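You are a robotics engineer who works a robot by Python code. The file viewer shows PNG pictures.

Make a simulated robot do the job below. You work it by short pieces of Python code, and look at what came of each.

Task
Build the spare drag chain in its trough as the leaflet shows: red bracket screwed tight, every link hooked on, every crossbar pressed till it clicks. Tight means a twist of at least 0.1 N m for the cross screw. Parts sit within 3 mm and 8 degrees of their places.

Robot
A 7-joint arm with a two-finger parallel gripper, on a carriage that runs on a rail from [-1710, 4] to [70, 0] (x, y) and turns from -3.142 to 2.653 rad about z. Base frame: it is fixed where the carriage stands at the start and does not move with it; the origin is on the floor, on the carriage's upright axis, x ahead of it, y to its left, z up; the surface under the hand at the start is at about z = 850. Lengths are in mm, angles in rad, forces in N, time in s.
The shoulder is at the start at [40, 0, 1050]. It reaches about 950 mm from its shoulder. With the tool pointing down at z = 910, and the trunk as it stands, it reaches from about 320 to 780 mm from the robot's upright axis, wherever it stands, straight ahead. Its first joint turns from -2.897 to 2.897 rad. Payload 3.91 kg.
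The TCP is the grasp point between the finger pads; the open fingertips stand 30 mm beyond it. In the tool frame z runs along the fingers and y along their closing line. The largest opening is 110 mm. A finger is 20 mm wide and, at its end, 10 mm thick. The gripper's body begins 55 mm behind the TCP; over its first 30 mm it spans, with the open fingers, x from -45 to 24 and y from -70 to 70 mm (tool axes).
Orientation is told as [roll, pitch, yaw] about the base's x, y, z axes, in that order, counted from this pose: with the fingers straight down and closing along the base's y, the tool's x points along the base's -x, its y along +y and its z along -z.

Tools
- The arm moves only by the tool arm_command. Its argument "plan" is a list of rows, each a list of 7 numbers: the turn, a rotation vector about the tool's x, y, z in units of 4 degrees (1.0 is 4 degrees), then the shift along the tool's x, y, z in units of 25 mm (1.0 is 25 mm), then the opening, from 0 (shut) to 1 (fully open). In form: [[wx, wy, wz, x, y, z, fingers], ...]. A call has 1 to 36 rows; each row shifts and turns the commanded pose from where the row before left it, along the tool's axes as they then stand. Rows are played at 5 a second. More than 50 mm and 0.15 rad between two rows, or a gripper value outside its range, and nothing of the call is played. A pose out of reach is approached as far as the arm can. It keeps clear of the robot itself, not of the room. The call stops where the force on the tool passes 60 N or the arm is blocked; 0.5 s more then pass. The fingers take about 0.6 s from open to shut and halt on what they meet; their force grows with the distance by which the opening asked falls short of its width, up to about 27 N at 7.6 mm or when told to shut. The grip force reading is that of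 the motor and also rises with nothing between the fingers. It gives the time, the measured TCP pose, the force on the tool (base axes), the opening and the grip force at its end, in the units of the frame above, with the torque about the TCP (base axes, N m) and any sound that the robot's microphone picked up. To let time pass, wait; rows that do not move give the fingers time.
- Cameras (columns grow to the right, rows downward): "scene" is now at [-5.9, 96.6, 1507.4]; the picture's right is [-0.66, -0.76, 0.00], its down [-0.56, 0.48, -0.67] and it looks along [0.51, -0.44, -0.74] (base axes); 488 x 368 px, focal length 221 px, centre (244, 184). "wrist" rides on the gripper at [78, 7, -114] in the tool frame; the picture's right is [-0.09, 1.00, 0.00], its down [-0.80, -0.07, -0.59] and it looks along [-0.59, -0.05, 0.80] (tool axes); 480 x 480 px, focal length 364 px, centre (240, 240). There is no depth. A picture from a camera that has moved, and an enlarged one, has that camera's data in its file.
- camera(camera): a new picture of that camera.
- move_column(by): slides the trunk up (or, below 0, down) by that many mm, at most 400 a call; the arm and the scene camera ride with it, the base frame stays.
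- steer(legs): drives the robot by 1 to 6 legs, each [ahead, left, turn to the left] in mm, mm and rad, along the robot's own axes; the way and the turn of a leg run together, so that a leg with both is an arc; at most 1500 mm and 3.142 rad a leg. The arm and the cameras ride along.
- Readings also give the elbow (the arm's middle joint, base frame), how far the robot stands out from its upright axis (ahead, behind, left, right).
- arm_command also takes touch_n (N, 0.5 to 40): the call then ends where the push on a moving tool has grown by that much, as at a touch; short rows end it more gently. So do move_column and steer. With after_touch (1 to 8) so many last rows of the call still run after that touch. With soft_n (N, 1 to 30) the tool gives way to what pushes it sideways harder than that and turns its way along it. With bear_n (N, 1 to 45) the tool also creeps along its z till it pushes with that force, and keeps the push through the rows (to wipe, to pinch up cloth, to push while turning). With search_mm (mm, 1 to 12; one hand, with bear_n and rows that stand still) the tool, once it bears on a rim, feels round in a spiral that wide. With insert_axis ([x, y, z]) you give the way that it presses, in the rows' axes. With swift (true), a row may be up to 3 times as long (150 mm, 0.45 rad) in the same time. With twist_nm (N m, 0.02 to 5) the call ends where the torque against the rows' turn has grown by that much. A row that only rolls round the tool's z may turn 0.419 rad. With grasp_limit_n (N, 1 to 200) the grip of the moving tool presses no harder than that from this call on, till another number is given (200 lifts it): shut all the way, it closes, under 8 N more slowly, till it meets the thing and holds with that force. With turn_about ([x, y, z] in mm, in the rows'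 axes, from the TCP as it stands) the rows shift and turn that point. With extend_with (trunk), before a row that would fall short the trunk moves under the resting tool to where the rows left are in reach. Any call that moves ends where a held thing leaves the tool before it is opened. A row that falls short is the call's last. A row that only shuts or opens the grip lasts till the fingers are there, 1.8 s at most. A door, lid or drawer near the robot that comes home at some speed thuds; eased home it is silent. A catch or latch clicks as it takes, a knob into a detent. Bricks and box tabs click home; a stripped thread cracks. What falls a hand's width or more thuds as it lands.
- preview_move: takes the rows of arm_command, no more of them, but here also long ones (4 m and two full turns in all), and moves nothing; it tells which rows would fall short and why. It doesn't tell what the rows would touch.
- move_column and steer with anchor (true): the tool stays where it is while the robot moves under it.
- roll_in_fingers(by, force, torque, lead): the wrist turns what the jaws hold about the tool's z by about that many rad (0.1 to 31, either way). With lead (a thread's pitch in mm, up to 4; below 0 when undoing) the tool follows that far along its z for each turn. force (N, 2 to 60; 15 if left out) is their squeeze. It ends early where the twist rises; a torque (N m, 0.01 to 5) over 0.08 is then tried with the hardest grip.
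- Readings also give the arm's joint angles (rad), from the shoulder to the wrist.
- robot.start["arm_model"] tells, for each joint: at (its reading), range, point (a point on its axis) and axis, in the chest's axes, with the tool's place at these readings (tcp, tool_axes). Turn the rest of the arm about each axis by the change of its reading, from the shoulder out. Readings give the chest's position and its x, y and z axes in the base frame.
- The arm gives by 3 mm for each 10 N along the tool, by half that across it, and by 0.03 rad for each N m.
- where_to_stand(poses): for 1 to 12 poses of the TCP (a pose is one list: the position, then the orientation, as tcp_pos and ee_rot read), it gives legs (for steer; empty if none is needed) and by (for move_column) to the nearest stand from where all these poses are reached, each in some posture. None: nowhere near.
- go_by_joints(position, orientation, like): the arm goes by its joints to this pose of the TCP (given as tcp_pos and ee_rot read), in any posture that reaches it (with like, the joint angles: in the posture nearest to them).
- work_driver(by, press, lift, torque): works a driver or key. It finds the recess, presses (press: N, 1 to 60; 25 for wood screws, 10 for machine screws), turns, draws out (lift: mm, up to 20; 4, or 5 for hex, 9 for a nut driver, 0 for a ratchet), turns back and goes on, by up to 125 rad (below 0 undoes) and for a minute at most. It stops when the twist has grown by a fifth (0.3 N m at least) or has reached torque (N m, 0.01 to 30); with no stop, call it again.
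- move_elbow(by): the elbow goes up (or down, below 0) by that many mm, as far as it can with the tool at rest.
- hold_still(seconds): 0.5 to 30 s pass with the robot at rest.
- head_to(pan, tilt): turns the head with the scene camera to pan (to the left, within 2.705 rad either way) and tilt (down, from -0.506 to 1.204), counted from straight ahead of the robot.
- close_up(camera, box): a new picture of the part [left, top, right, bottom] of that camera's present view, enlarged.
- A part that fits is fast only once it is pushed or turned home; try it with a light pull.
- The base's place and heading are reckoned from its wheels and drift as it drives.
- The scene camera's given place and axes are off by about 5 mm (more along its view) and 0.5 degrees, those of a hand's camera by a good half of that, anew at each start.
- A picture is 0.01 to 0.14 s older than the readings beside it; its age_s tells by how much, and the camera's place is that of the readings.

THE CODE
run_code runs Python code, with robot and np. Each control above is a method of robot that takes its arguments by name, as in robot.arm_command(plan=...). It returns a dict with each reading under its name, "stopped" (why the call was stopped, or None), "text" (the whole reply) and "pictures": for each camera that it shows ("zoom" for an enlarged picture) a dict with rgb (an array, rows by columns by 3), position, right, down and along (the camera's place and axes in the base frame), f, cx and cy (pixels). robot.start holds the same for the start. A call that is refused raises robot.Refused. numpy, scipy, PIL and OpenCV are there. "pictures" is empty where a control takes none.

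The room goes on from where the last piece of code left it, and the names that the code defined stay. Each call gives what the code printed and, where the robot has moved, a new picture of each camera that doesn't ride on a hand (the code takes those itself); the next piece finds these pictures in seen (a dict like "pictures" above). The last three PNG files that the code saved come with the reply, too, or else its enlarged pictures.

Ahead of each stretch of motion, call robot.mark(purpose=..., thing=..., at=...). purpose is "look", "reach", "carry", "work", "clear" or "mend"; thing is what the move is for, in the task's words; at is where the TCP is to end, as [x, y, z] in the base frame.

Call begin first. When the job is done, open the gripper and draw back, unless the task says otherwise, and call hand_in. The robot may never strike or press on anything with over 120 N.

Request:
begin()

```text
The code runs in /workdir/runs/start0.
time_s: 0.0
tcp_pos: [145.2, -412.7, 1140.8]
ee_rot: [-0.001, -0.002, -0.001]
ft_force: [0.1, -0.2, -0.5]
torque: [-0.01, -0.03, 0.0]
width: 109.6
gripper_force: 0.0
joint angles: [1.084, 0.094, -0.257, 1.805, 0.024, 1.246, -1.347]
elbow: [65.1, -67.9, 1424.9]
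trunk travel left (down, up): [-495.0, 95.0]
robot x, y, heading: [2.0, -1.5, 0.003]
stands out: [280.0, 1920.0, 232.0, 483.0]
chest position: [0.4, 1.7, 1050.1]
chest axes: [[1.0, 0.0, 0.0], [0.0, 1.0, 0.0], [0.0, 0.0, 1.0]]
head pan, tilt: [-0.716, 0.831]
at 0 s; pictures: scene
```

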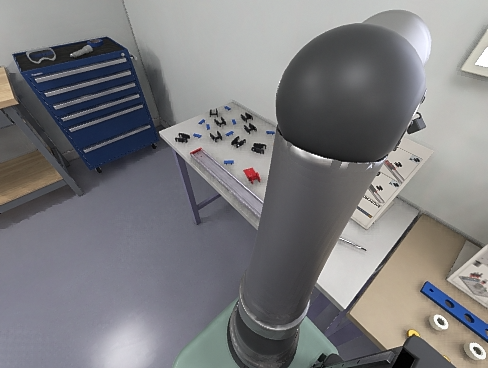

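```python
from PIL import Image
print({k:v for k,v in robot.start.items() if k not in('pictures',)})
print(dir(robot))
r=robot.camera(camera='wrist')
print(r.keys())
p=r['pictures']['wrist']
print({k:v for k,v in p.items() if k!='rgb'})
Image.fromarray(p['rgb']).resize((960,960),Image.LANCZOS).save('w.png')
r=robot.close_up(camera='scene',box=[150,90,310,230])
p=r['pictures']['zoom']
print({k:v for k,v in p.items() if k!='rgb'},p['rgb'].shape)
Image.fromarray(p['rgb']).save('z.png')
```

```text
{'stopped': None, 'text': 'time_s: 0.0\ntcp_pos: [145.2, -412.7, 1140.8]\nee_rot: [-0.001, -0.002, -0.001]\nft_force: [0.1, -0.2, -0.5]\ntorque: [-0.01, -0.03, 0.0]\nwidth: 109.6\ngripper_force: 0.0\njoint angles: [1.084, 0.094, -0.257, 1.805, 0.024, 1.246, -1.347]\nelbow: [65.1, -67.9, 1424.9]\ntrunk travel left (down, up): [-495.0, 95.0]\nrobot x, y, heading: [2.0, -1.5, 0.003]\nstands out: [280.0, 1920.0, 232.0, 483.0]\nchest position: [0.4, 1.7, 1050.1]\nchest axes: [[1.0, 0.0, 0.0], [0.0, 1.0, 0.0], [0.0, 0.0, 1.0]]\nhead pan, tilt: [-0.716, 0.831]', 'time_s': 0.0, 'tcp_pos': [145.2, -412.7, 1140.8], 'ee_rot': [-0.001, -0.002, -0.001], 'ft_force': [0.1, -0.2, -0.5], 'torque': [-0.01, -0.03, 0.0], 'width': 109.6, 'gripper_force': 0.0, 'joint angles': [1.084, 0.094, -0.257, 1.805, 0.024, 1.246, -1.347], 'elbow': [65.1, -67.9, 1424.9], 'trunk travel left (down, up)': [-495.0, 95.0], 'robot x, y, heading': [2.0, -1.5, 0.003], 'stands out': [280.0, 1920.0, 232.0, 483.0], 'chest position': [0.4, 1.7, 1050.1], 'chest axes': [[1.0, 0.0, 0.0], [0.0, 1.0, 0.0], [0.0, 0.0, 1.0]], 'head pan, tilt': [-0.716, 0.831], 'arm_model': {'at': [1.08437, 0.09442, -0.25569, 1.80432, 0.02531, 1.24617, -1.34722], 'range': [[-2.86234, 2.86234], [-1.46608, 2.05949], [-2.56563, 2.56563], [0.03491, 2.56563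], [-2.86234, 2.86234], [-2.00713, 2.00713], [-3.00197, 3.00197]], 'point': [[40.0, 0.0, -160.0], [40.0, 0.0, 0.0], [45.0, -9.5, 113.5], [65.3, -68.3, 374.9], [93.1, -186.3, 373.9], [144.6, -412.5, 295.8], [144.6, -412.5, 225.8]], 'axis': [[0.0, 0.0, -1.0], [0.884, 0.4674, 0.0], [0.044, -0.0833, 0.9956], [0.973, 0.2296, -0.0238], [0.2102, -0.9241, -0.3191], [0.9751, 0.2218, 0.0001], [0.0001, 0.0001, -1.0]], 'slides': [False, False, False, False, False, False, False], 'tcp': [144.6, -412.5, 90.8], 'tool_axes': [[-1.0, 0.0, -0.0001], [0.0, 1.0, 0.0001], [0.0001, 0.0001, -1.0]]}}
['Refused', '__class__', '__delattr__', '__dict__', '__dir__', '__doc__', '__eq__', '__firstlineno__', '__format__', '__ge__', '__getattr__', '__getattribute__', '__getstate__', '__gt__', '__hash__', '__init__', '__init_subclass__', '__le__', '__lt__', '__module__', '__ne__', '__new__', '__reduce__', '__reduce_ex__', '__repr__', '__setattr__', '__sizeof__', '__static_attributes__', '__str__', '__subclasshook__', '__weakref__', '_answer', '_n', 'start']
dict_keys(['stopped', 'text', 'taken', 'pictures'])
{'position': array([  67.4, -404.6, 1254.4]), 'right': array([0.0878, 0.9961, 0.0014]), 'down': array([ 0.8009, -0.0714,  0.5945]), 'along': array([ 0.5923, -0.0511, -0.8041]), 'f': 364.2, 'cx': 240.0, 'cy': 240.0, 'age_s': 0.028}
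{'position': array([  -5.9,   96.6, 1507.4]), 'right': array([-0.6555, -0.7552,  0.    ]), 'down': array([-0.5579,  0.4842, -0.674 ]), 'along': array([ 0.509 , -0.4418, -0.7388]), 'f': 582.0, 'cx': 280.8, 'cy': 247.1, 'age_s': 0.036} (368, 488, 3)
at 0 s; pictures: w.png, z.png
```

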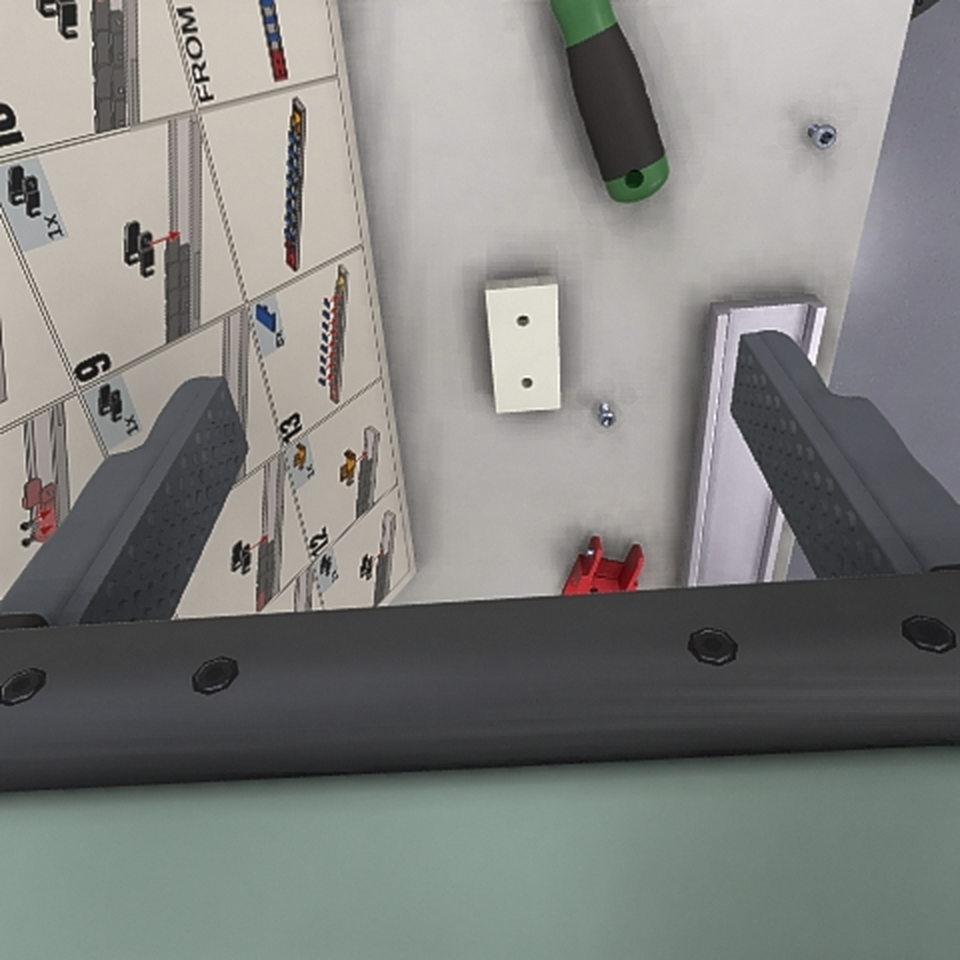

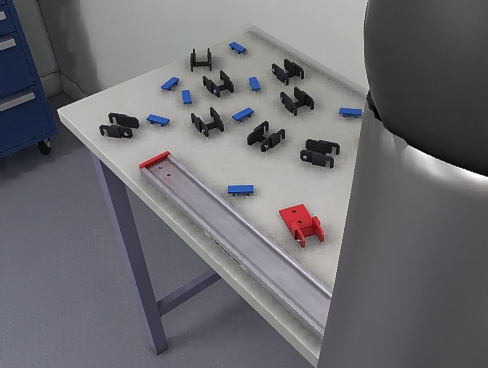

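```python
import numpy as np, cv2
from scipy.spatial.transform import Rotation as Rot
def cu(cam,box,name=None,scale=2):
    r=robot.close_up(camera=cam,box=box)
    p=r['pictures']['zoom']
    if name:
        im=Image.fromarray(p['rgb']); 
        if scale!=1: im=im.resize((int(im.width*scale),int(im.height*scale)),Image.LANCZOS)
        im.save(name)
    return p
def shot(cam,name=None,scale=2):
    p=robot.camera(camera=cam)['pictures'][cam]
    if name:
        im=Image.fromarray(p['rgb']); 
        if scale!=1: im=im.resize((int(im.width*scale),int(im.height*scale)),Image.LANCZOS)
        im.save(name)
    return p
def ray(p,u,v):
    d=np.array(p['along'])+(u-p['cx'])/p['f']*np.array(p['right'])+(v-p['cy'])/p['f']*np.array(p['down'])
    return np.array(p['position'],float),d/np.linalg.norm(d)
def onz(p,u,v,z,s=1):
    o,d=ray(p,u/s,v/s); return o+d*(z-o[2])/d[2]
def proj(p,P):
    q=np.asarray(P,float)-np.array(p['position'])
    z=q@np.array(p['along'])
    return np.stack([p['cx']+p['f']*(q@np.array(p['right']))/z,p['cy']+p['f']*(q@np.array(p['down']))/z],-1)
np.set_printoptions(precision=2,suppress=True)
w0=shot('wrist'); s0=shot('scene')
a=cu('scene',[340,130,440,230],'a.png')
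b=cu('wrist',[0,0,220,220],'b.png')
c=cu('scene',[165,100,275,185],'c.png')
for n,uv in dict(block=(262,173),screw1=(411,68),screw2=(303,207),trough_end=(383,150),drv=(318,100),red=(300,285),leafc=(207,285),leaf2=(168,38)).items():
    print(n,onz(w0,*uv,850))
```

```text
block [ 266.76 -394.77  850.  ]
screw1 [ 162.62 -236.64  850.  ]
screw2 [ 319.6 -344.4  850. ]
trough_end [ 249.87 -252.43  850.  ]
drv [ 186.19 -330.3   850.  ]
red [ 458.13 -346.92  850.  ]
leafc [ 445.53 -487.71  850.  ]
leaf2 [ 114.02 -478.92  850.  ]
at 0 s; pictures: a.png, b.png, c.png
```

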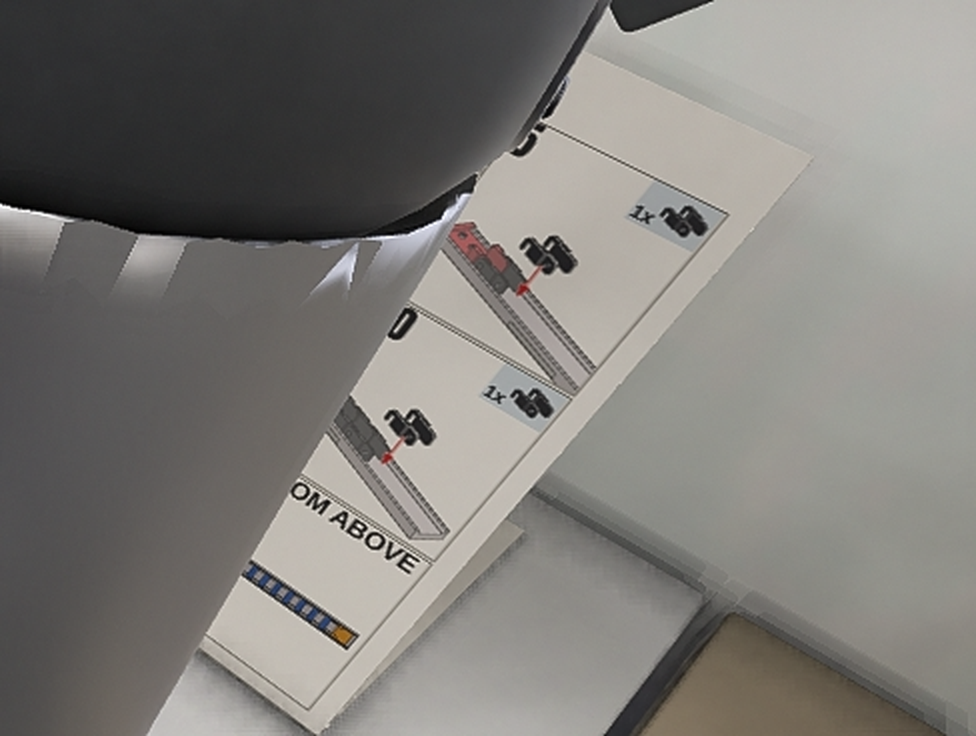

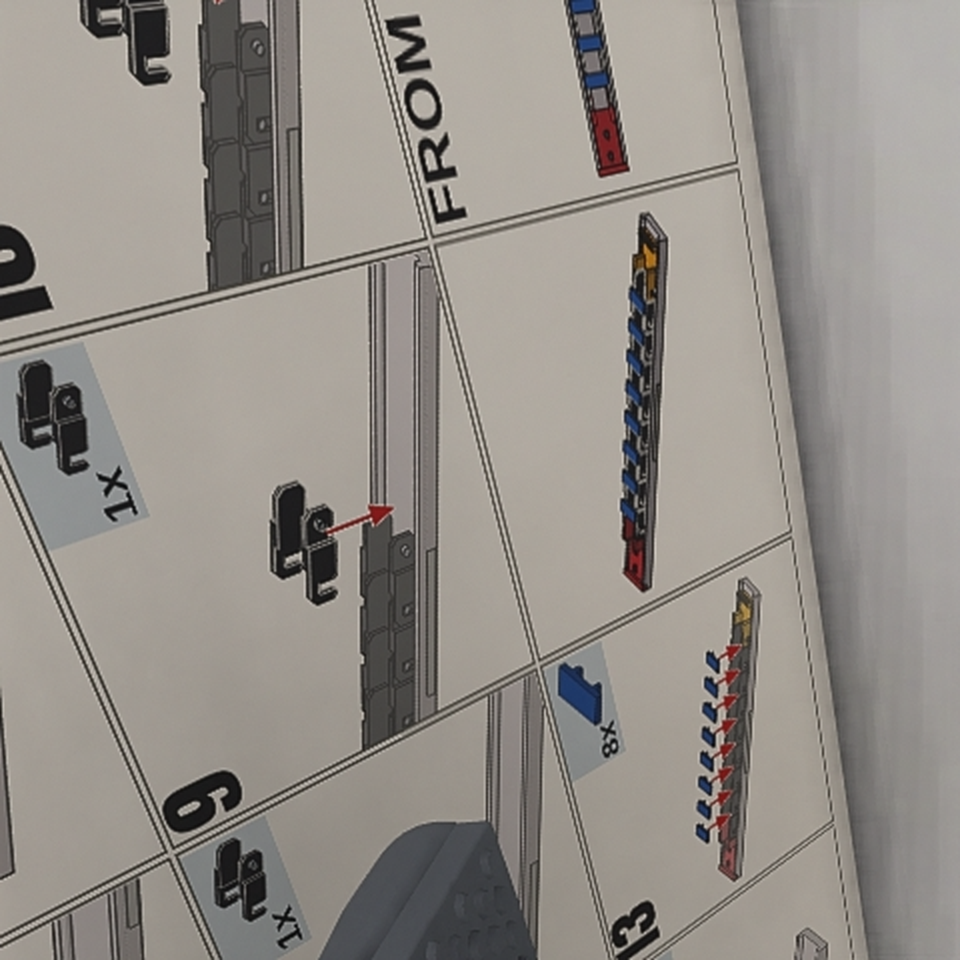

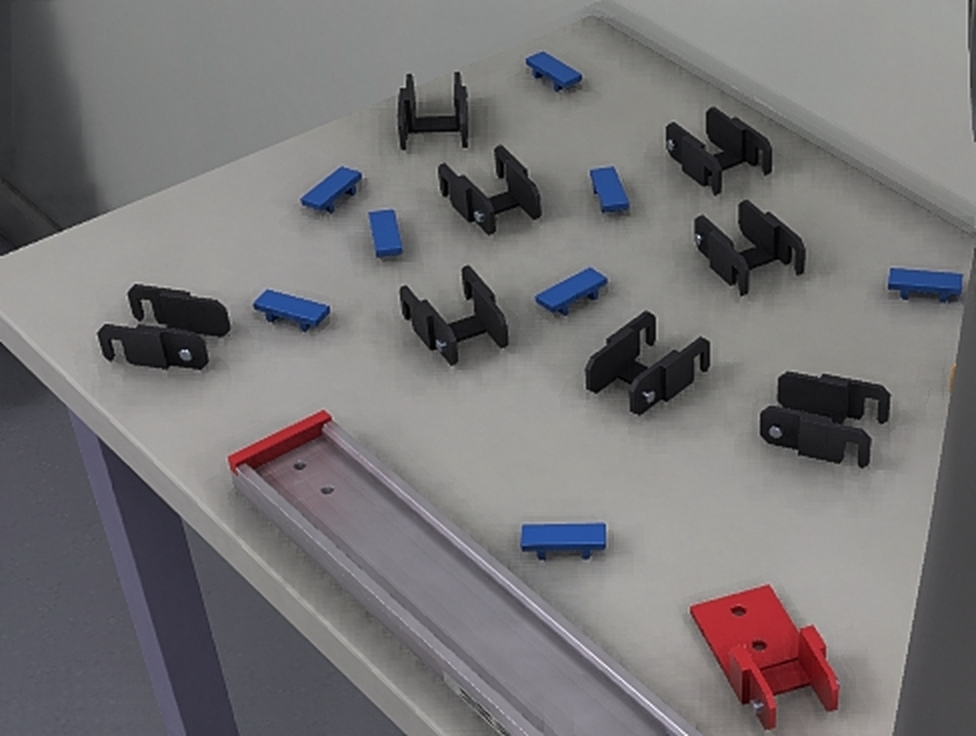

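```python
a=cu('wrist',[230,120,330,230],'a.png')
b=cu('wrist',[0,170,210,330],'b.png')
c=cu('wrist',[370,28,450,108],'c.png')
```

```text
at 0 s; pictures: a.png, b.png, c.png
```

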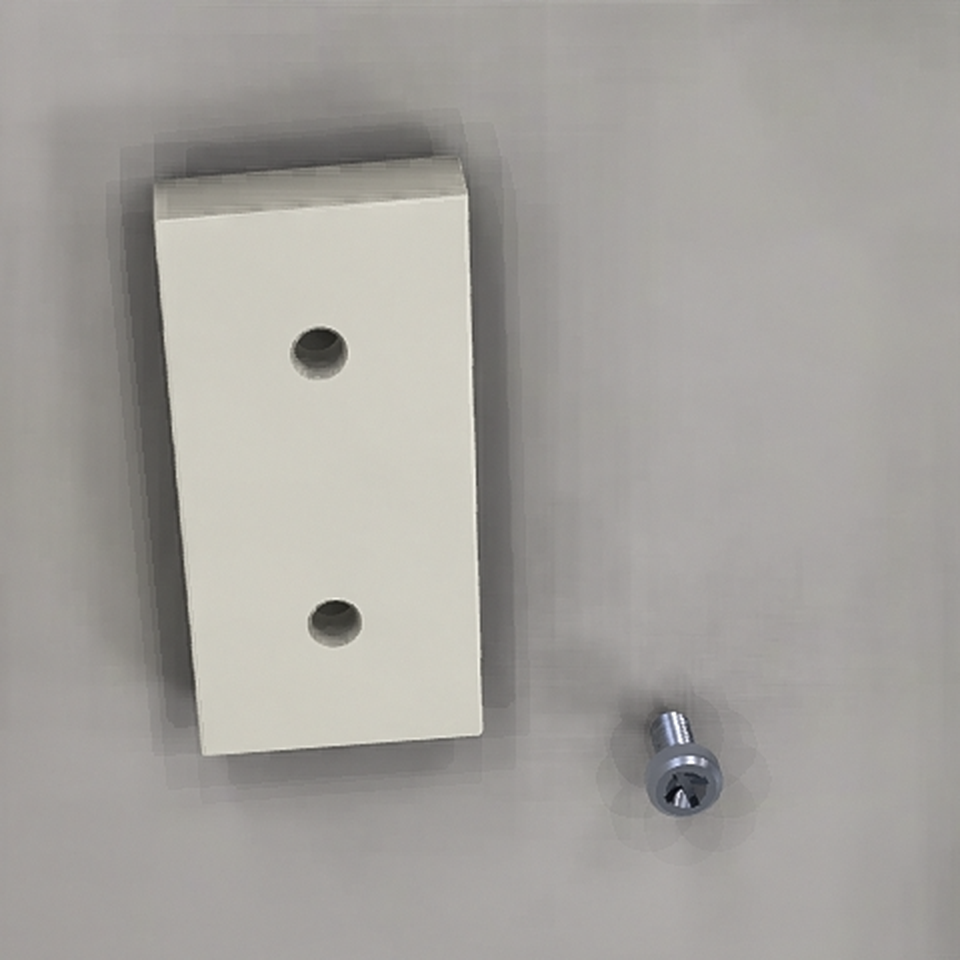

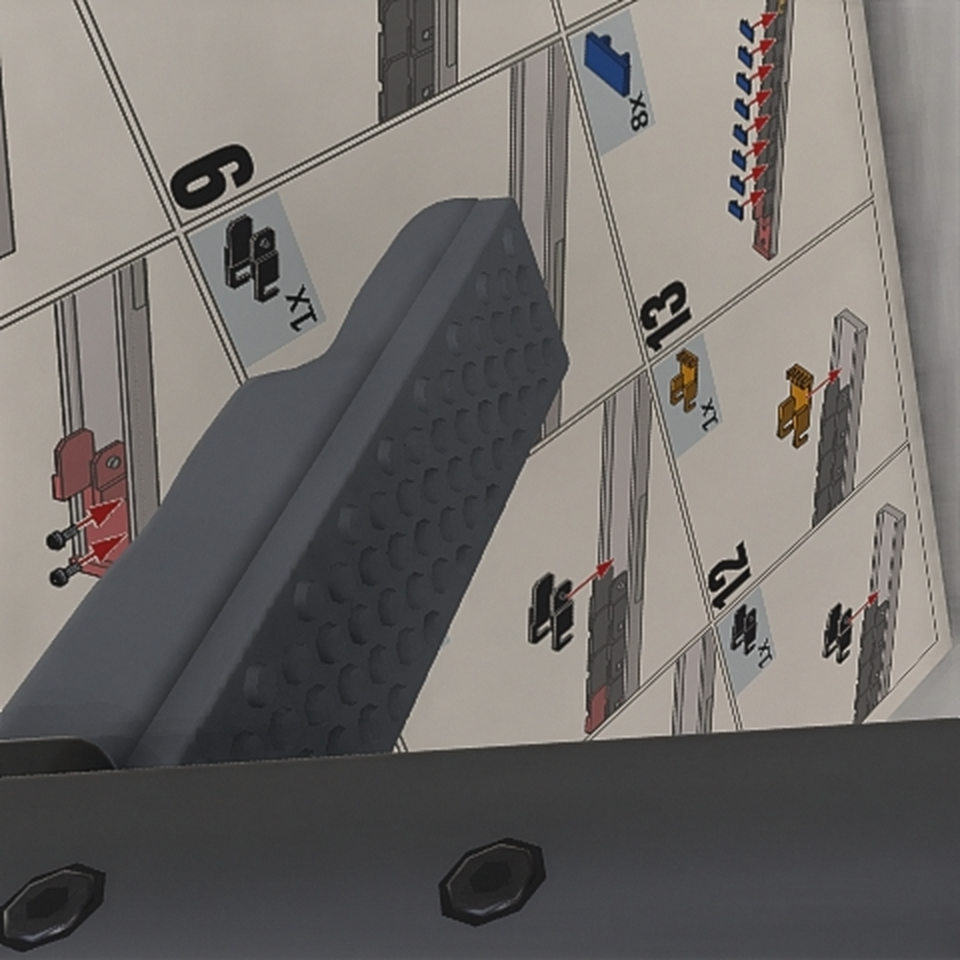

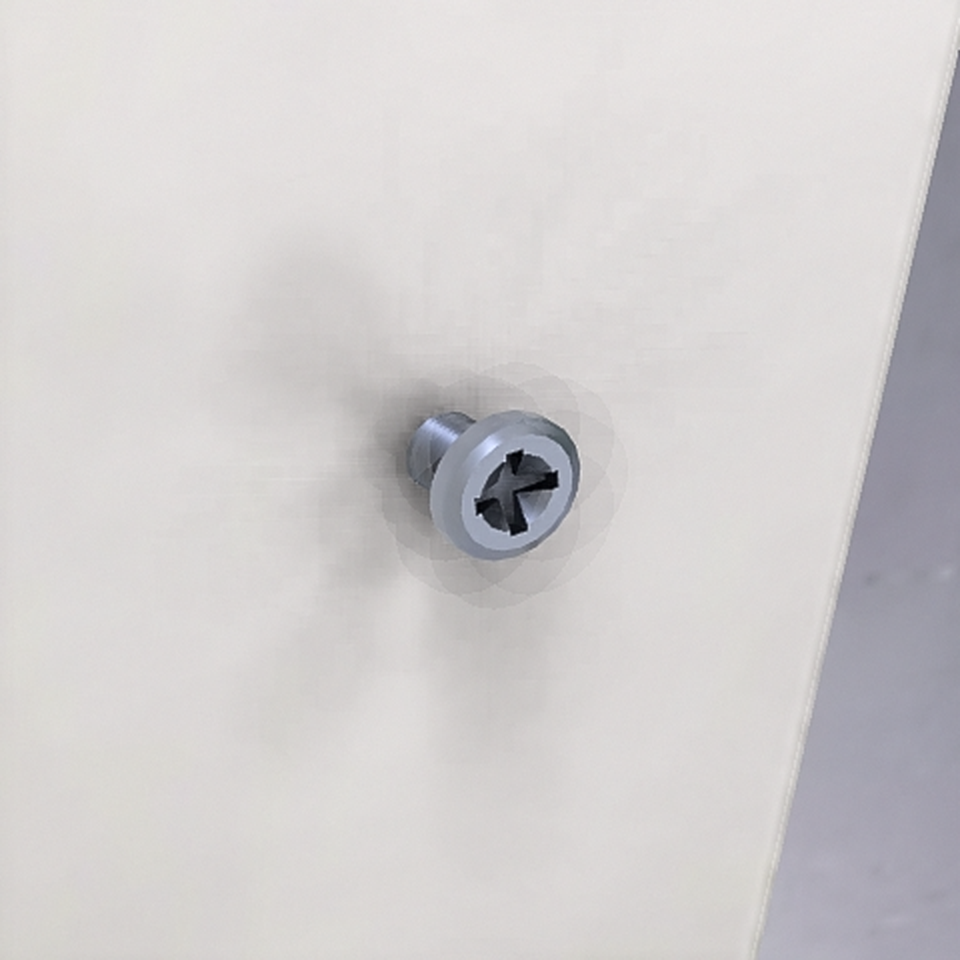

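```python
c=cu('scene',[165,100,275,185],'c.png')
pts=dict(L1=(165,335),L2=(433,118),L3=(490,198),L4=(718,155),L5=(750,252),L6=(455,322),L7=(648,370),L8=(825,422),
B1=(553,70),B2=(332,188),B3=(385,232),B4=(609,188),B5=(292,308),B6=(571,289),B7=(926,282),B8=(563,537),red=(770,650),h1=(300,466),h2=(327,490),
tc1=(0,258),tc2=(597,12),stopA=(232,460),stopB=(328,414))
for n,uv in pts.items():
    P=onz(c,*uv,860 if n[0] in 'LB' else 852,2); print(n,P,np.hypot(P[0],P[1]).round(0),np.hypot(P[0]-70,P[1]).round(0))
a=cu('scene',[300,190,430,320],'a.png')
for uv in [(345,240),(367,251),(420,210),(345,310),(160,133),(232,100)]: print(uv,onz(s0,*uv,850))
```

```text
L1 [ 861.11 -260.92  860.  ] 900.0 833.0
L2 [ 952.05 -510.84  860.  ] 1080.0 1019.0
L3 [ 853.2  -482.57  860.  ] 980.0 920.0
L4 [ 798.55 -620.09  860.  ] 1011.0 957.0
L5 [ 706.21 -563.87  860.  ] 904.0 850.0
L6 [ 764.21 -391.26  860.  ] 859.0 797.0
L7 [ 658.6 -445.3  860. ] 795.0 738.0
L8 [ 561.8  -487.63  860.  ] 744.0 693.0
B1 [ 949.38 -606.77  860.  ] 1127.0 1068.0
B2 [ 925.82 -415.88  860.  ] 1015.0 952.0
B3 [ 864.83 -413.04  860.  ] 958.0 896.0
B4 [ 814.17 -544.51  860.  ] 979.0 922.0
B5 [ 836.09 -328.89  860.  ] 898.0 834.0
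B6 [ 746.21 -460.76  860.  ] 877.0 818.0
B7 [ 616.69 -620.57  860.  ] 875.0 827.0
B8 [ 581.71 -325.04  860.  ] 666.0 606.0
red [ 460.29 -355.24  852.  ] 581.0 528.0
h1 [ 723.95 -259.93  852.  ] 769.0 704.0
h2 [ 698.34 -259.92  852.  ] 745.0 680.0
tc1 [1003.27 -230.39  852.  ] 1029.0 961.0
tc2 [1004.12 -688.27  852.  ] 1217.0 1160.0
stopA [ 751.75 -235.41  852.  ] 788.0 721.0
stopB [ 750.97 -295.49  852.  ] 807.0 742.0
(345, 240) [  43.88 -383.35  850.  ]
(367, 251) [ -22.63 -401.86  850.  ]
(420, 210) [ -68.27 -695.28  850.  ]
(345, 310) [ -68.89 -202.56  850.  ]
(160, 133) [ 992.48 -203.98  850.  ]
(232, 100) [1023.17 -698.92  850.  ]
at 0 s; pictures: c.png, a.png
```

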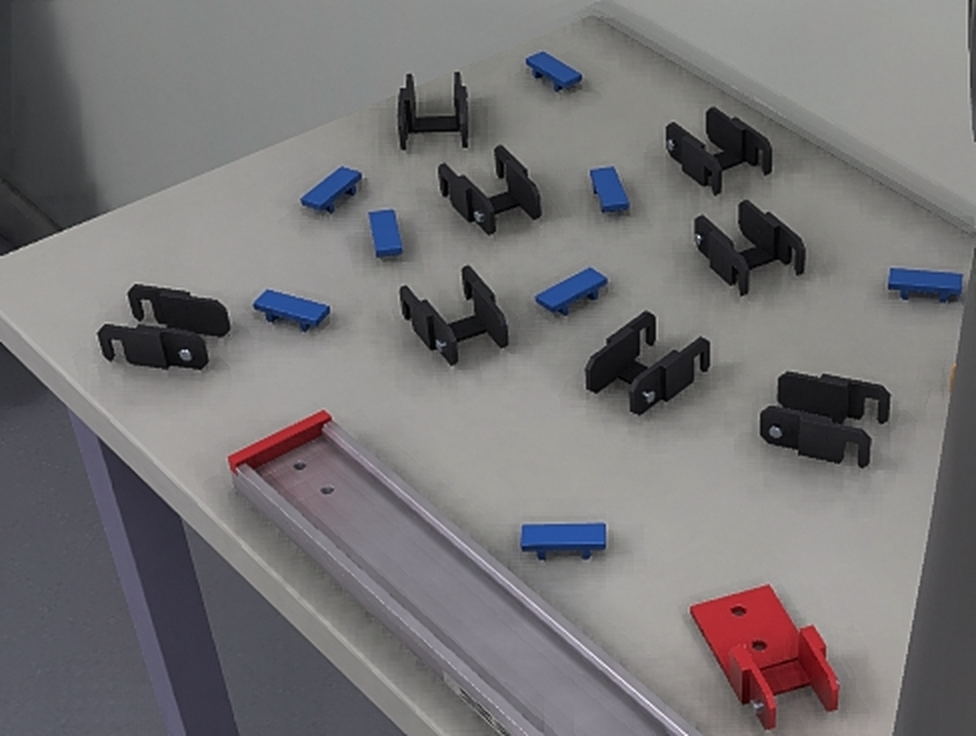

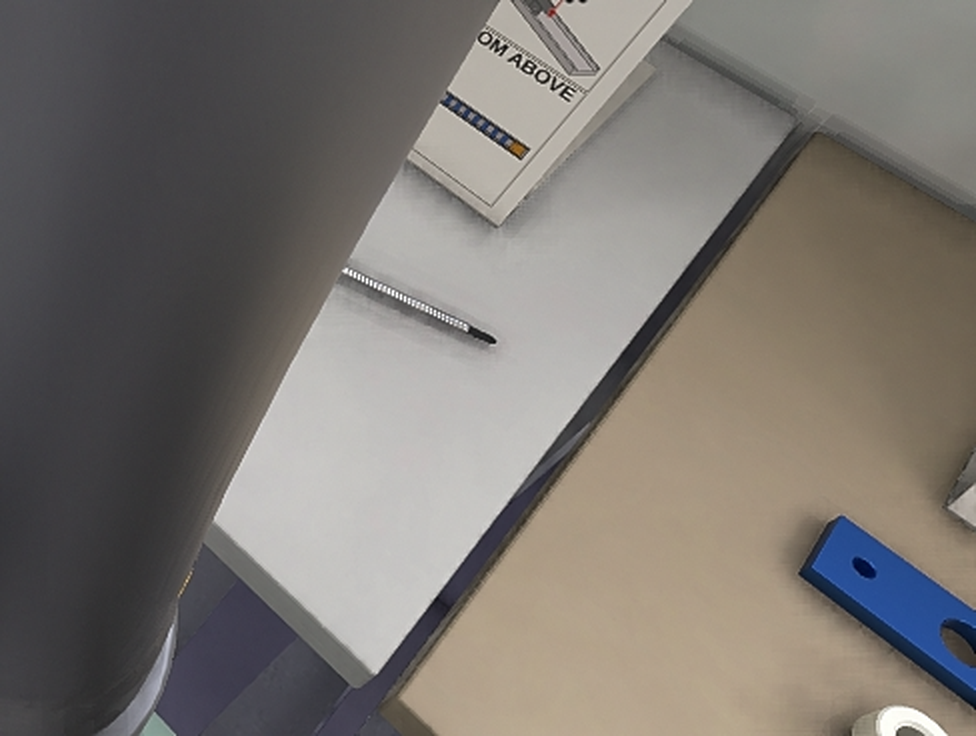

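```python
for n,uv in pts.items():
    if n[0] not in 'LBh': continue
    P=onz(c,*uv,860,2)
    try:
        r=robot.where_to_stand(poses=[[P[0],P[1],890,0,0,0]])
        print(n,P,r['text'])
    except Exception as e: print(n,e)
```

```text
L1 [ 861.11 -260.92  860.  ] legs: None
by: None
L2 [ 952.05 -510.84  860.  ] legs: None
by: None
L3 [ 853.2  -482.57  860.  ] legs: None
by: None
L4 [ 798.55 -620.09  860.  ] legs: None
by: None
L5 [ 706.21 -563.87  860.  ] legs: None
by: None
L6 [ 764.21 -391.26  860.  ] legs: None
by: None
L7 [ 658.6 -445.3  860. ] legs: [[74.4, -0.2, 0.0]]
by: 0.0
L8 [ 561.8  -487.63  860.  ] legs: [[74.4, -0.2, 0.0]]
by: 0.0
B1 [ 949.38 -606.77  860.  ] legs: None
by: None
B2 [ 925.82 -415.88  860.  ] legs: None
by: None
B3 [ 864.83 -413.04  860.  ] legs: None
by: None
B4 [ 814.17 -544.51  860.  ] legs: None
by: None
B5 [ 836.09 -328.89  860.  ] legs: None
by: None
B6 [ 746.21 -460.76  860.  ] legs: None
by: None
B7 [ 616.69 -620.57  860.  ] legs: None
by: None
B8 [ 581.71 -325.04  860.  ] legs: [[74.4, -0.2, 0.0]]
by: 0.0
h1 [ 715.05 -255.58  860.  ] legs: [[74.4, -0.2, 0.0]]
by: 0.0
h2 [ 689.74 -255.56  860.  ] legs: [[74.4, -0.2, 0.0]]
by: 0.0
at 0 s; pictures: scene
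```

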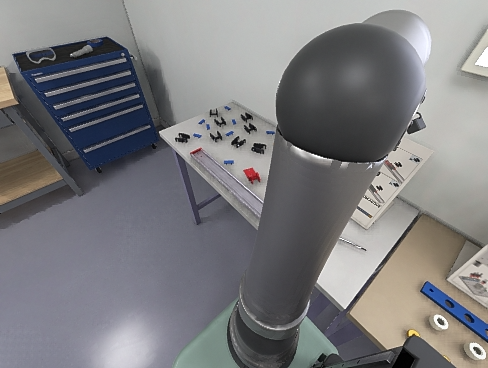

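```python
import time
a=cu('scene',[222,150,282,195],'a.png')
b=cu('scene',[222,122,282,167],'b.png')
c2=cu('wrist',[260,240,340,320],'c.png')
print(a['f'],b['f'],c2['f'])
```

```text
1800.8 1800.8 2185.4
at 0 s; pictures: a.png, b.png, c.png
```

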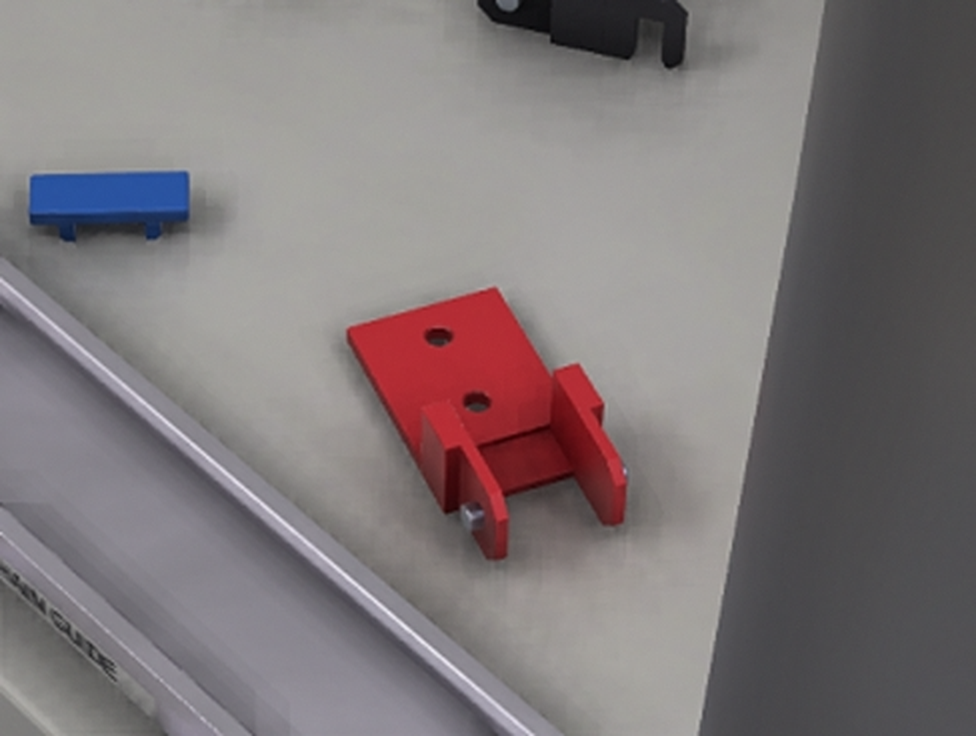

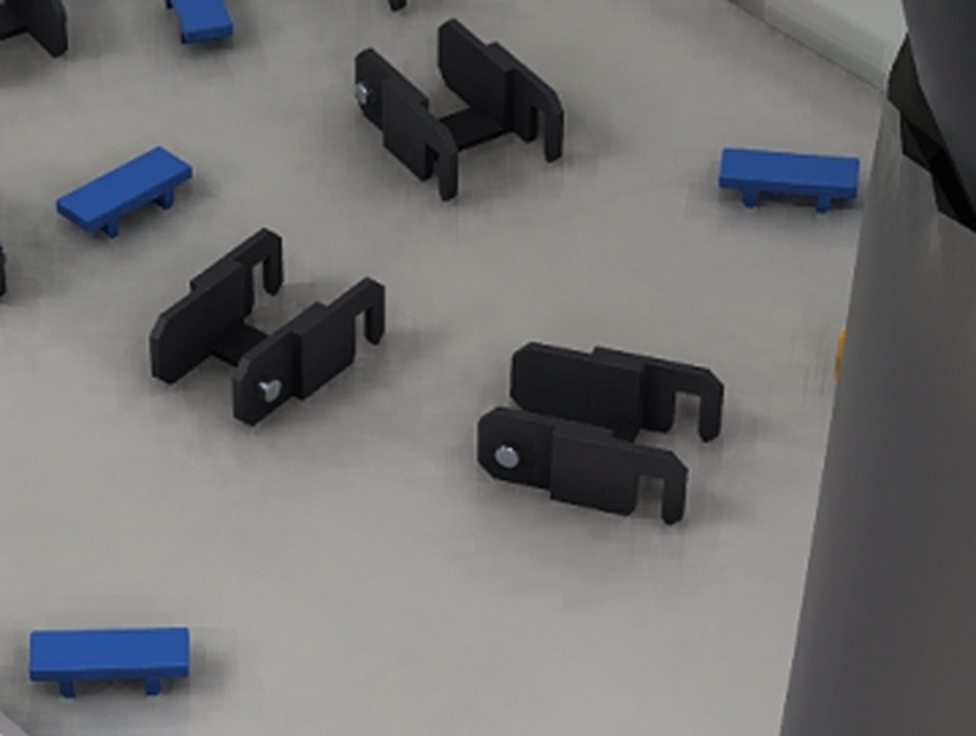

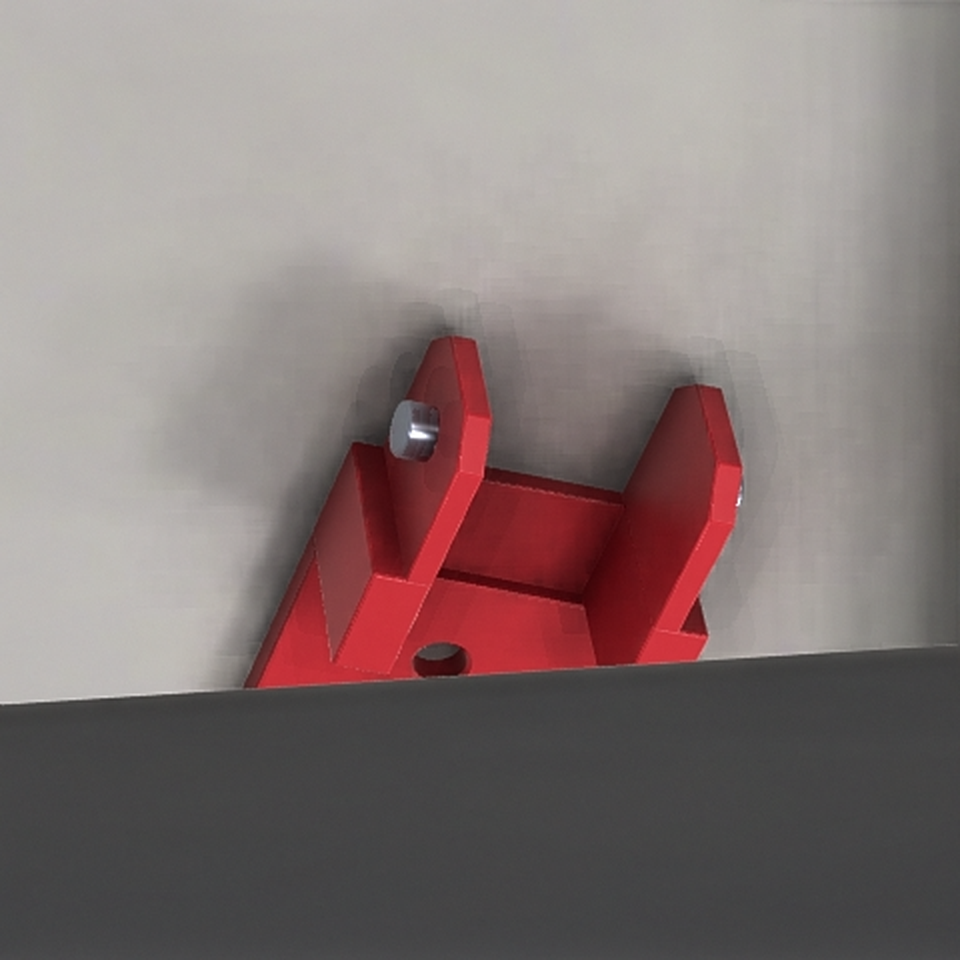

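```python
import pickle
def tri(obs):
    A=np.zeros((3,3));bb=np.zeros(3);R=[]
    for p,u,v in obs:
        o,d=ray(p,u,v);M=np.eye(3)-np.outer(d,d);A+=M;bb+=M@o;R.append((M,o))
    X=np.linalg.solve(A,bb)
    return X,[float(np.linalg.norm(M@(X-o)).round(2)) for M,o in R]
print(tri([(a,477/2,402/2),(c2,442/2,660/2)]))
print(tri([(a,602/2,402/2),(c2,375/2,574/2)]))
def hires(cam='wrist',k=4,rows=None):
    W,H=(480,480) if cam=='wrist' else (488,368)
    out=np.zeros((H*k,W*k,3),np.uint8);P=None
    for j in range(k):
        if cam=='wrist' and j*H/k>=330: continue
        for i in range(k):
            p=robot.close_up(camera=cam,box=[i*W/k,j*H/k,(i+1)*W/k,(j+1)*H/k])['pictures']['zoom']
            out[j*H:(j+1)*H,i*W:(i+1)*W]=p['rgb']
            if P is None: P=dict(p)
            if (i,j)==(1,1): P['chk']=(p['f'],p['cx'],p['cy'])
    P['rgb']=out
    return P
t=time.time();H0=hires('wrist',6);print(time.time()-t,{k:v for k,v in H0.items() if k!='rgb'})
def crop(p,box,name,scale=1,gamma=1.0,pts=None,lines=None):
    x0,y0,x1,y1=[int(round(v)) for v in box]
    im=np.asarray(Image.fromarray(p['rgb']).crop((x0,y0,x1,y1)))
    if gamma!=1: im=(255*(im/255.)**gamma).astype(np.uint8)
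    im=cv2.resize(im,None,fx=scale,fy=scale,interpolation=cv2.INTER_CUBIC if scale>1 else cv2.INTER_AREA).copy()
    if pts is not None:
        for u,v in pts: cv2.drawMarker(im,(int(round((u-x0)*scale-.5)),int(round((v-y0)*scale-.5))),(0,255,0),cv2.MARKER_CROSS,9,1)
    if lines is not None:
        for L in lines:
            (u0,v0),(u1,v1)=L[0],L[1]; col=L[2] if len(L)>2 else (0,255,0)
            f=lambda u,v:(int(round(((u-x0)*scale-.5)*16)),int(round(((v-y0)*scale-.5)*16)))
            cv2.line(im,f(u0,v0),f(u1,v1),col,1,cv2.LINE_AA,4)
    if name: Image.fromarray(im).save(name)
    return im
crop(H0,[1200,0,2880,1900],'a.png',0.6)
S0=hires('scene',6)
pickle.dump((H0,S0),open('H0.pkl','wb'))
```

```text
(array([ 466.08, -352.  ,  857.64]), [3.77, 3.77])
(array([ 432.25, -362.46,  876.28]), [3.65, 3.65])
22.760717391967773 {'position': array([  67.4, -404.6, 1254.4]), 'right': array([0.09, 1.  , 0.  ]), 'down': array([ 0.8 , -0.07,  0.59]), 'along': array([ 0.59, -0.05, -0.8 ]), 'f': 2185.4, 'cx': 1440.0, 'cy': 1440.0, 'age_s': 0.028, 'chk': (2185.4, 960.0, 960.0)}
at 0 s; pictures: a.png
```

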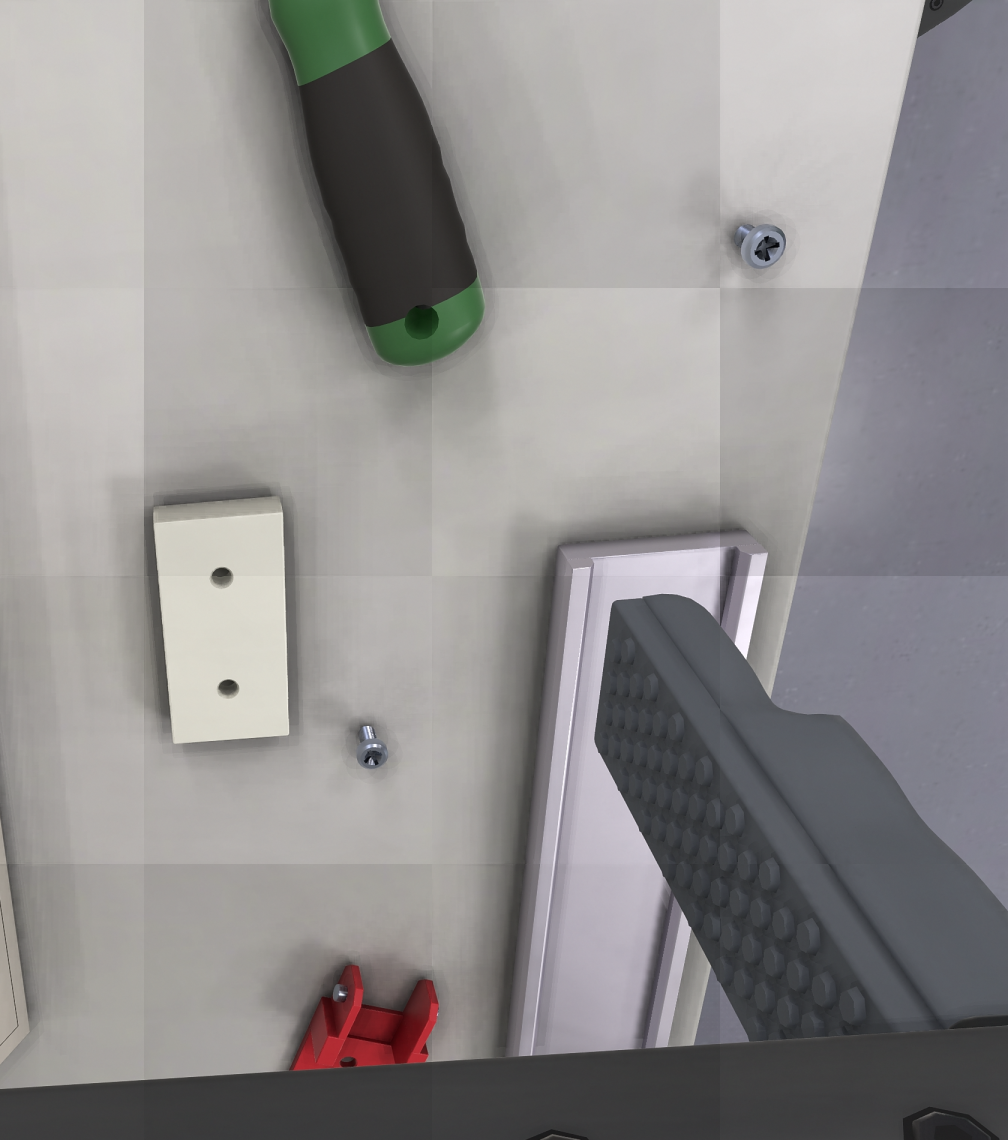

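```python
R0=np.diag([-1.,1,-1])
def Rof(e): return Rot.from_euler('xyz',e).as_matrix()@R0
def eof(R): return Rot.from_matrix(R@R0.T).as_euler('xyz')
ST={'r':robot.start}
LOG=[]
def upd(r,show=True):
    ST['r']=r; LOG.append({k:v for k,v in r.items() if k!='pictures'})
    if show:
        known=('time_s','tcp_pos','ee_rot','ft_force','torque','width','gripper_force','joint angles','elbow','trunk travel','robot x','stands out','chest','head pan')
        ex=[l for l in r['text'].split('\n') if not l.startswith(known)]
        print('t',r['time_s'],'p',r['tcp_pos'],'e',r['ee_rot'],'F',r['ft_force'],'T',r['torque'],'w',r['width'],'gf',r['gripper_force'],'\n q',r['joint angles'],'stopped:',r['stopped'],ex)
    return r
def pose(r=None):
    r=r or ST['r']; return np.array(r['tcp_pos'],float),Rof(r['ee_rot'])
print(onz(a,438/2,336/2,855),onz(a,477/2,402/2,855),onz(a,348/2,328/2,855),onz(a,498/2,289/2,855))
print(onz(c2,447/2,337/2,853),onz(c2,718/2,388/2,853))
robot.mark(purpose='reach',thing='red bracket',at=[445,-350,895])
r=upd(robot.steer(legs=[[75,0,0]]))
print(r['text'])
```

```text
[ 488.04 -359.69  855.  ] [ 463.54 -351.12  855.  ] [ 505.61 -344.    855.  ] [ 490.9  -383.41  855.  ]
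[ 421.04 -351.67  853.  ] [ 432.25 -318.61  853.  ]
t 1.2 p [219.5, -411.7, 1140.7] e [-0.001, -0.002, -0.001] F [1.0, -0.1, -0.2] T [-0.02, 0.01, 0.01] w 109.6 gf 0.0 
 q [1.084, 0.094, -0.255, 1.805, 0.024, 1.246, -1.347] stopped: None []
time_s: 1.2
tcp_pos: [219.5, -411.7, 1140.7]
ee_rot: [-0.001, -0.002, -0.001]
ft_force: [1.0, -0.1, -0.2]
torque: [-0.02, 0.01, 0.01]
width: 109.6
gripper_force: 0.0
joint angles: [1.084, 0.094, -0.255, 1.805, 0.024, 1.246, -1.347]
elbow: [139.4, -68.4, 1425.6]
trunk travel left (down, up): [-495.0, 95.0]
robot x, y, heading: [72.5, -2.9, -0.006]
stands out: [209.0, 1995.0, 232.0, 483.0]
chest position: [75.5, 1.1, 1049.1]
chest axes: [[1.0, 0.0, -0.0004], [0.0, 1.0, 0.0], [0.0004, 0.0, 1.0]]
head pan, tilt: [-0.716, 0.831]
at 1 s; pictures: scene
```

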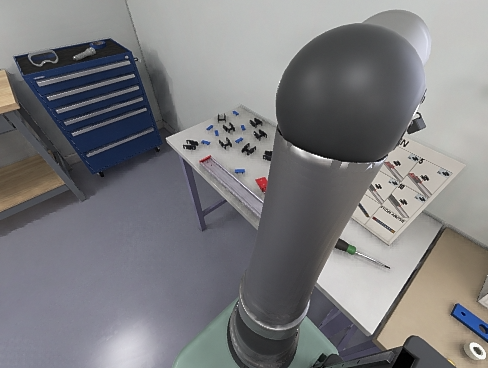

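```python
from scipy.interpolate import PchipInterpolator
from scipy.spatial.transform import Slerp
PICS={}
def keep(name,k=4,cam='wrist'):
    P=hires(cam,k); P['tcp']=np.array(ST['r']['tcp_pos']); P['ee']=np.array(ST['r']['ee_rot']); P['w']=ST['r']['width']; P['q']=ST['r']['joint angles']
    PICS[name]=P; return P
H0['tcp']=np.array(robot.start['tcp_pos']);H0['ee']=np.array(robot.start['ee_rot']);H0['w']=109.6;PICS['H0']=H0
H1=keep('H1',4)
GR={'g':1.0}
def rows_from(poses,gs,p0=None,Ra=None):
    if p0 is None: p0,Ra=pose()
    rows=[]
    for (p,R),g in zip(poses,gs):
        w=Rot.from_matrix(Ra.T@R).as_rotvec(); s=Ra.T@(p-p0)
        rows.append([*(np.degrees(w)/4),*(s/25),float(np.clip(g,0,1))]); p0,Ra=p,R
    return [[float(x) for x in r] for r in rows]
def path(wps,v=40,wv=0.12,start=None,nmin=1,ease=True):
    # wps: list of (pos, R or None, opening mm or None); v mm per row, wv rad per row
    p0,Ra=start if start is not None else pose()
    P=[p0];Rs=[Ra];G=[GR['g']]
    for w in wps:
        P.append(np.array(w[0],float)); Rs.append(Rs[-1] if len(w)<2 or w[1] is None else w[1]); G.append(G[-1] if len(w)<3 or w[2] is None else w[2]/110)
    P=np.array(P)
    seg=[max(np.linalg.norm(P[i+1]-P[i])/v,Rot.from_matrix(Rs[i].T@Rs[i+1]).magnitude()/wv,1e-3) for i in range(len(P)-1)]
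    T=np.r_[0,np.cumsum(seg)]
    fp=PchipInterpolator(T,P,axis=0) if len(P)>2 else (lambda t:P[0]+(P[1]-P[0])*t/T[-1])
    sl=Slerp(T,Rot.from_matrix(np.array(Rs)))
    n=max(nmin,int(np.ceil(T[-1]))+(2 if ease and T[-1]>2 else 0))
    while True:
        wts=np.ones(n)
        if ease and n>=5: wts[[0,-1]]=0.35; wts[[1,-2]]=0.75
        ts=np.minimum(np.cumsum(wts)/wts.sum()*T[-1],T[-1])
        poses=[(np.array(fp(t)),sl(t).as_matrix()) for t in ts]; gs=np.interp(ts,T,G)
        rows=rows_from(poses,gs,p0,Ra); A=np.array(rows)
        if np.linalg.norm(A[:,3:6],axis=1).max()*25<49 and np.radians(np.linalg.norm(A[:,:3],axis=1).max()*4)<0.147: break
        n+=1
    return rows
def run(rows,show=True,**kw):
    for i in range(0,len(rows),36):
        r=upd(robot.arm_command(plan=rows[i:i+36],**kw),show)
        GR['g']=rows[i:i+36][-1][6]
        if r['stopped']: break
    return r
def go(wps,v=40,wv=0.12,nmin=1,hold=0,ease=True,show=True,**kw):
    rows=path(wps,v,wv,nmin=nmin,ease=ease); rows+= [[0,0,0,0,0,0,rows[-1][6]]]*hold
    return run(rows,show,**kw)
def prev(wps,**kw):
    rows=path(wps,**kw); print(len(rows),robot.preview_move(plan=rows[:36])['text'])
def Ry(yaw): return Rof([0,0,yaw])
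W=[([447,-345,990],Ry(-0.33),72)]
prev(W)
robot.mark(purpose='reach',thing='red bracket',at=[447,-345,990])
r=go(W)
H2=keep('H2',4)
crop(H2,[0,0,1920,1400],'a.png',0.6)
```

```text
10 every row is in reach
t 3.7 p [445.7, -344.9, 989.8] e [-0.001, 0.001, -0.326] F [-0.1, -0.2, -0.2] T [-0.01, 0.0, -0.02] w 72.6 gf 0.0 
 q [0.712, 0.375, -0.113, 1.873, 0.051, 0.899, -0.522] stopped: None ["joints allow a turn about the tool's z of: [4.363, -3.491]"]
at 4 s; pictures: scene, a.png
```

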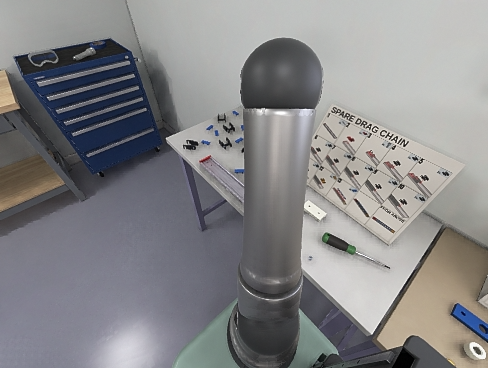

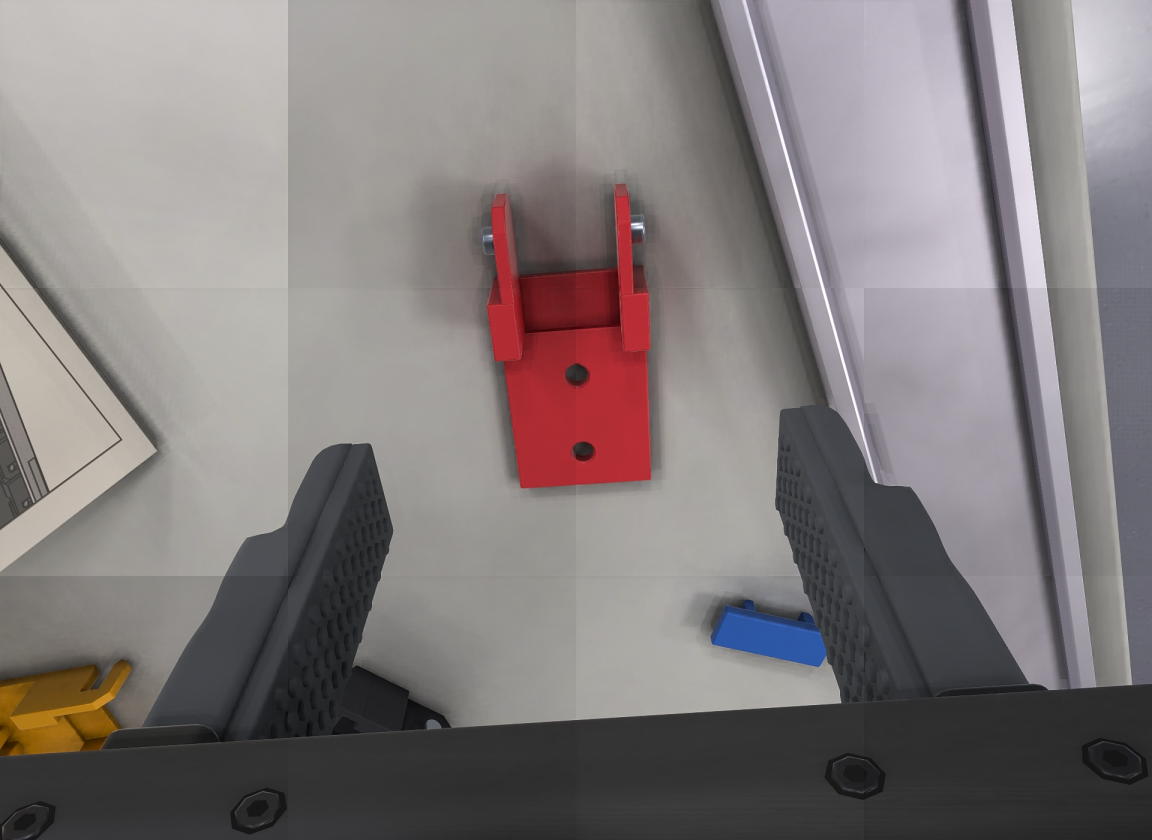

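```python
S2=hires('scene',6)
src=np.float32([[331,102],[467,166],[390,245],[296,171]])*6
M=cv2.getPerspectiveTransform(src,np.float32([[0,0],[1500,0],[1500,1000],[0,1000]])+20)
Image.fromarray(cv2.warpPerspective(S2['rgb'],M,(1540,1040),flags=cv2.INTER_CUBIC)).save('a.png')
crop(S2,[1800,1150,2450,1800],'b.png',1.5)
```

```text
at 4 s; pictures: a.png, b.png
```

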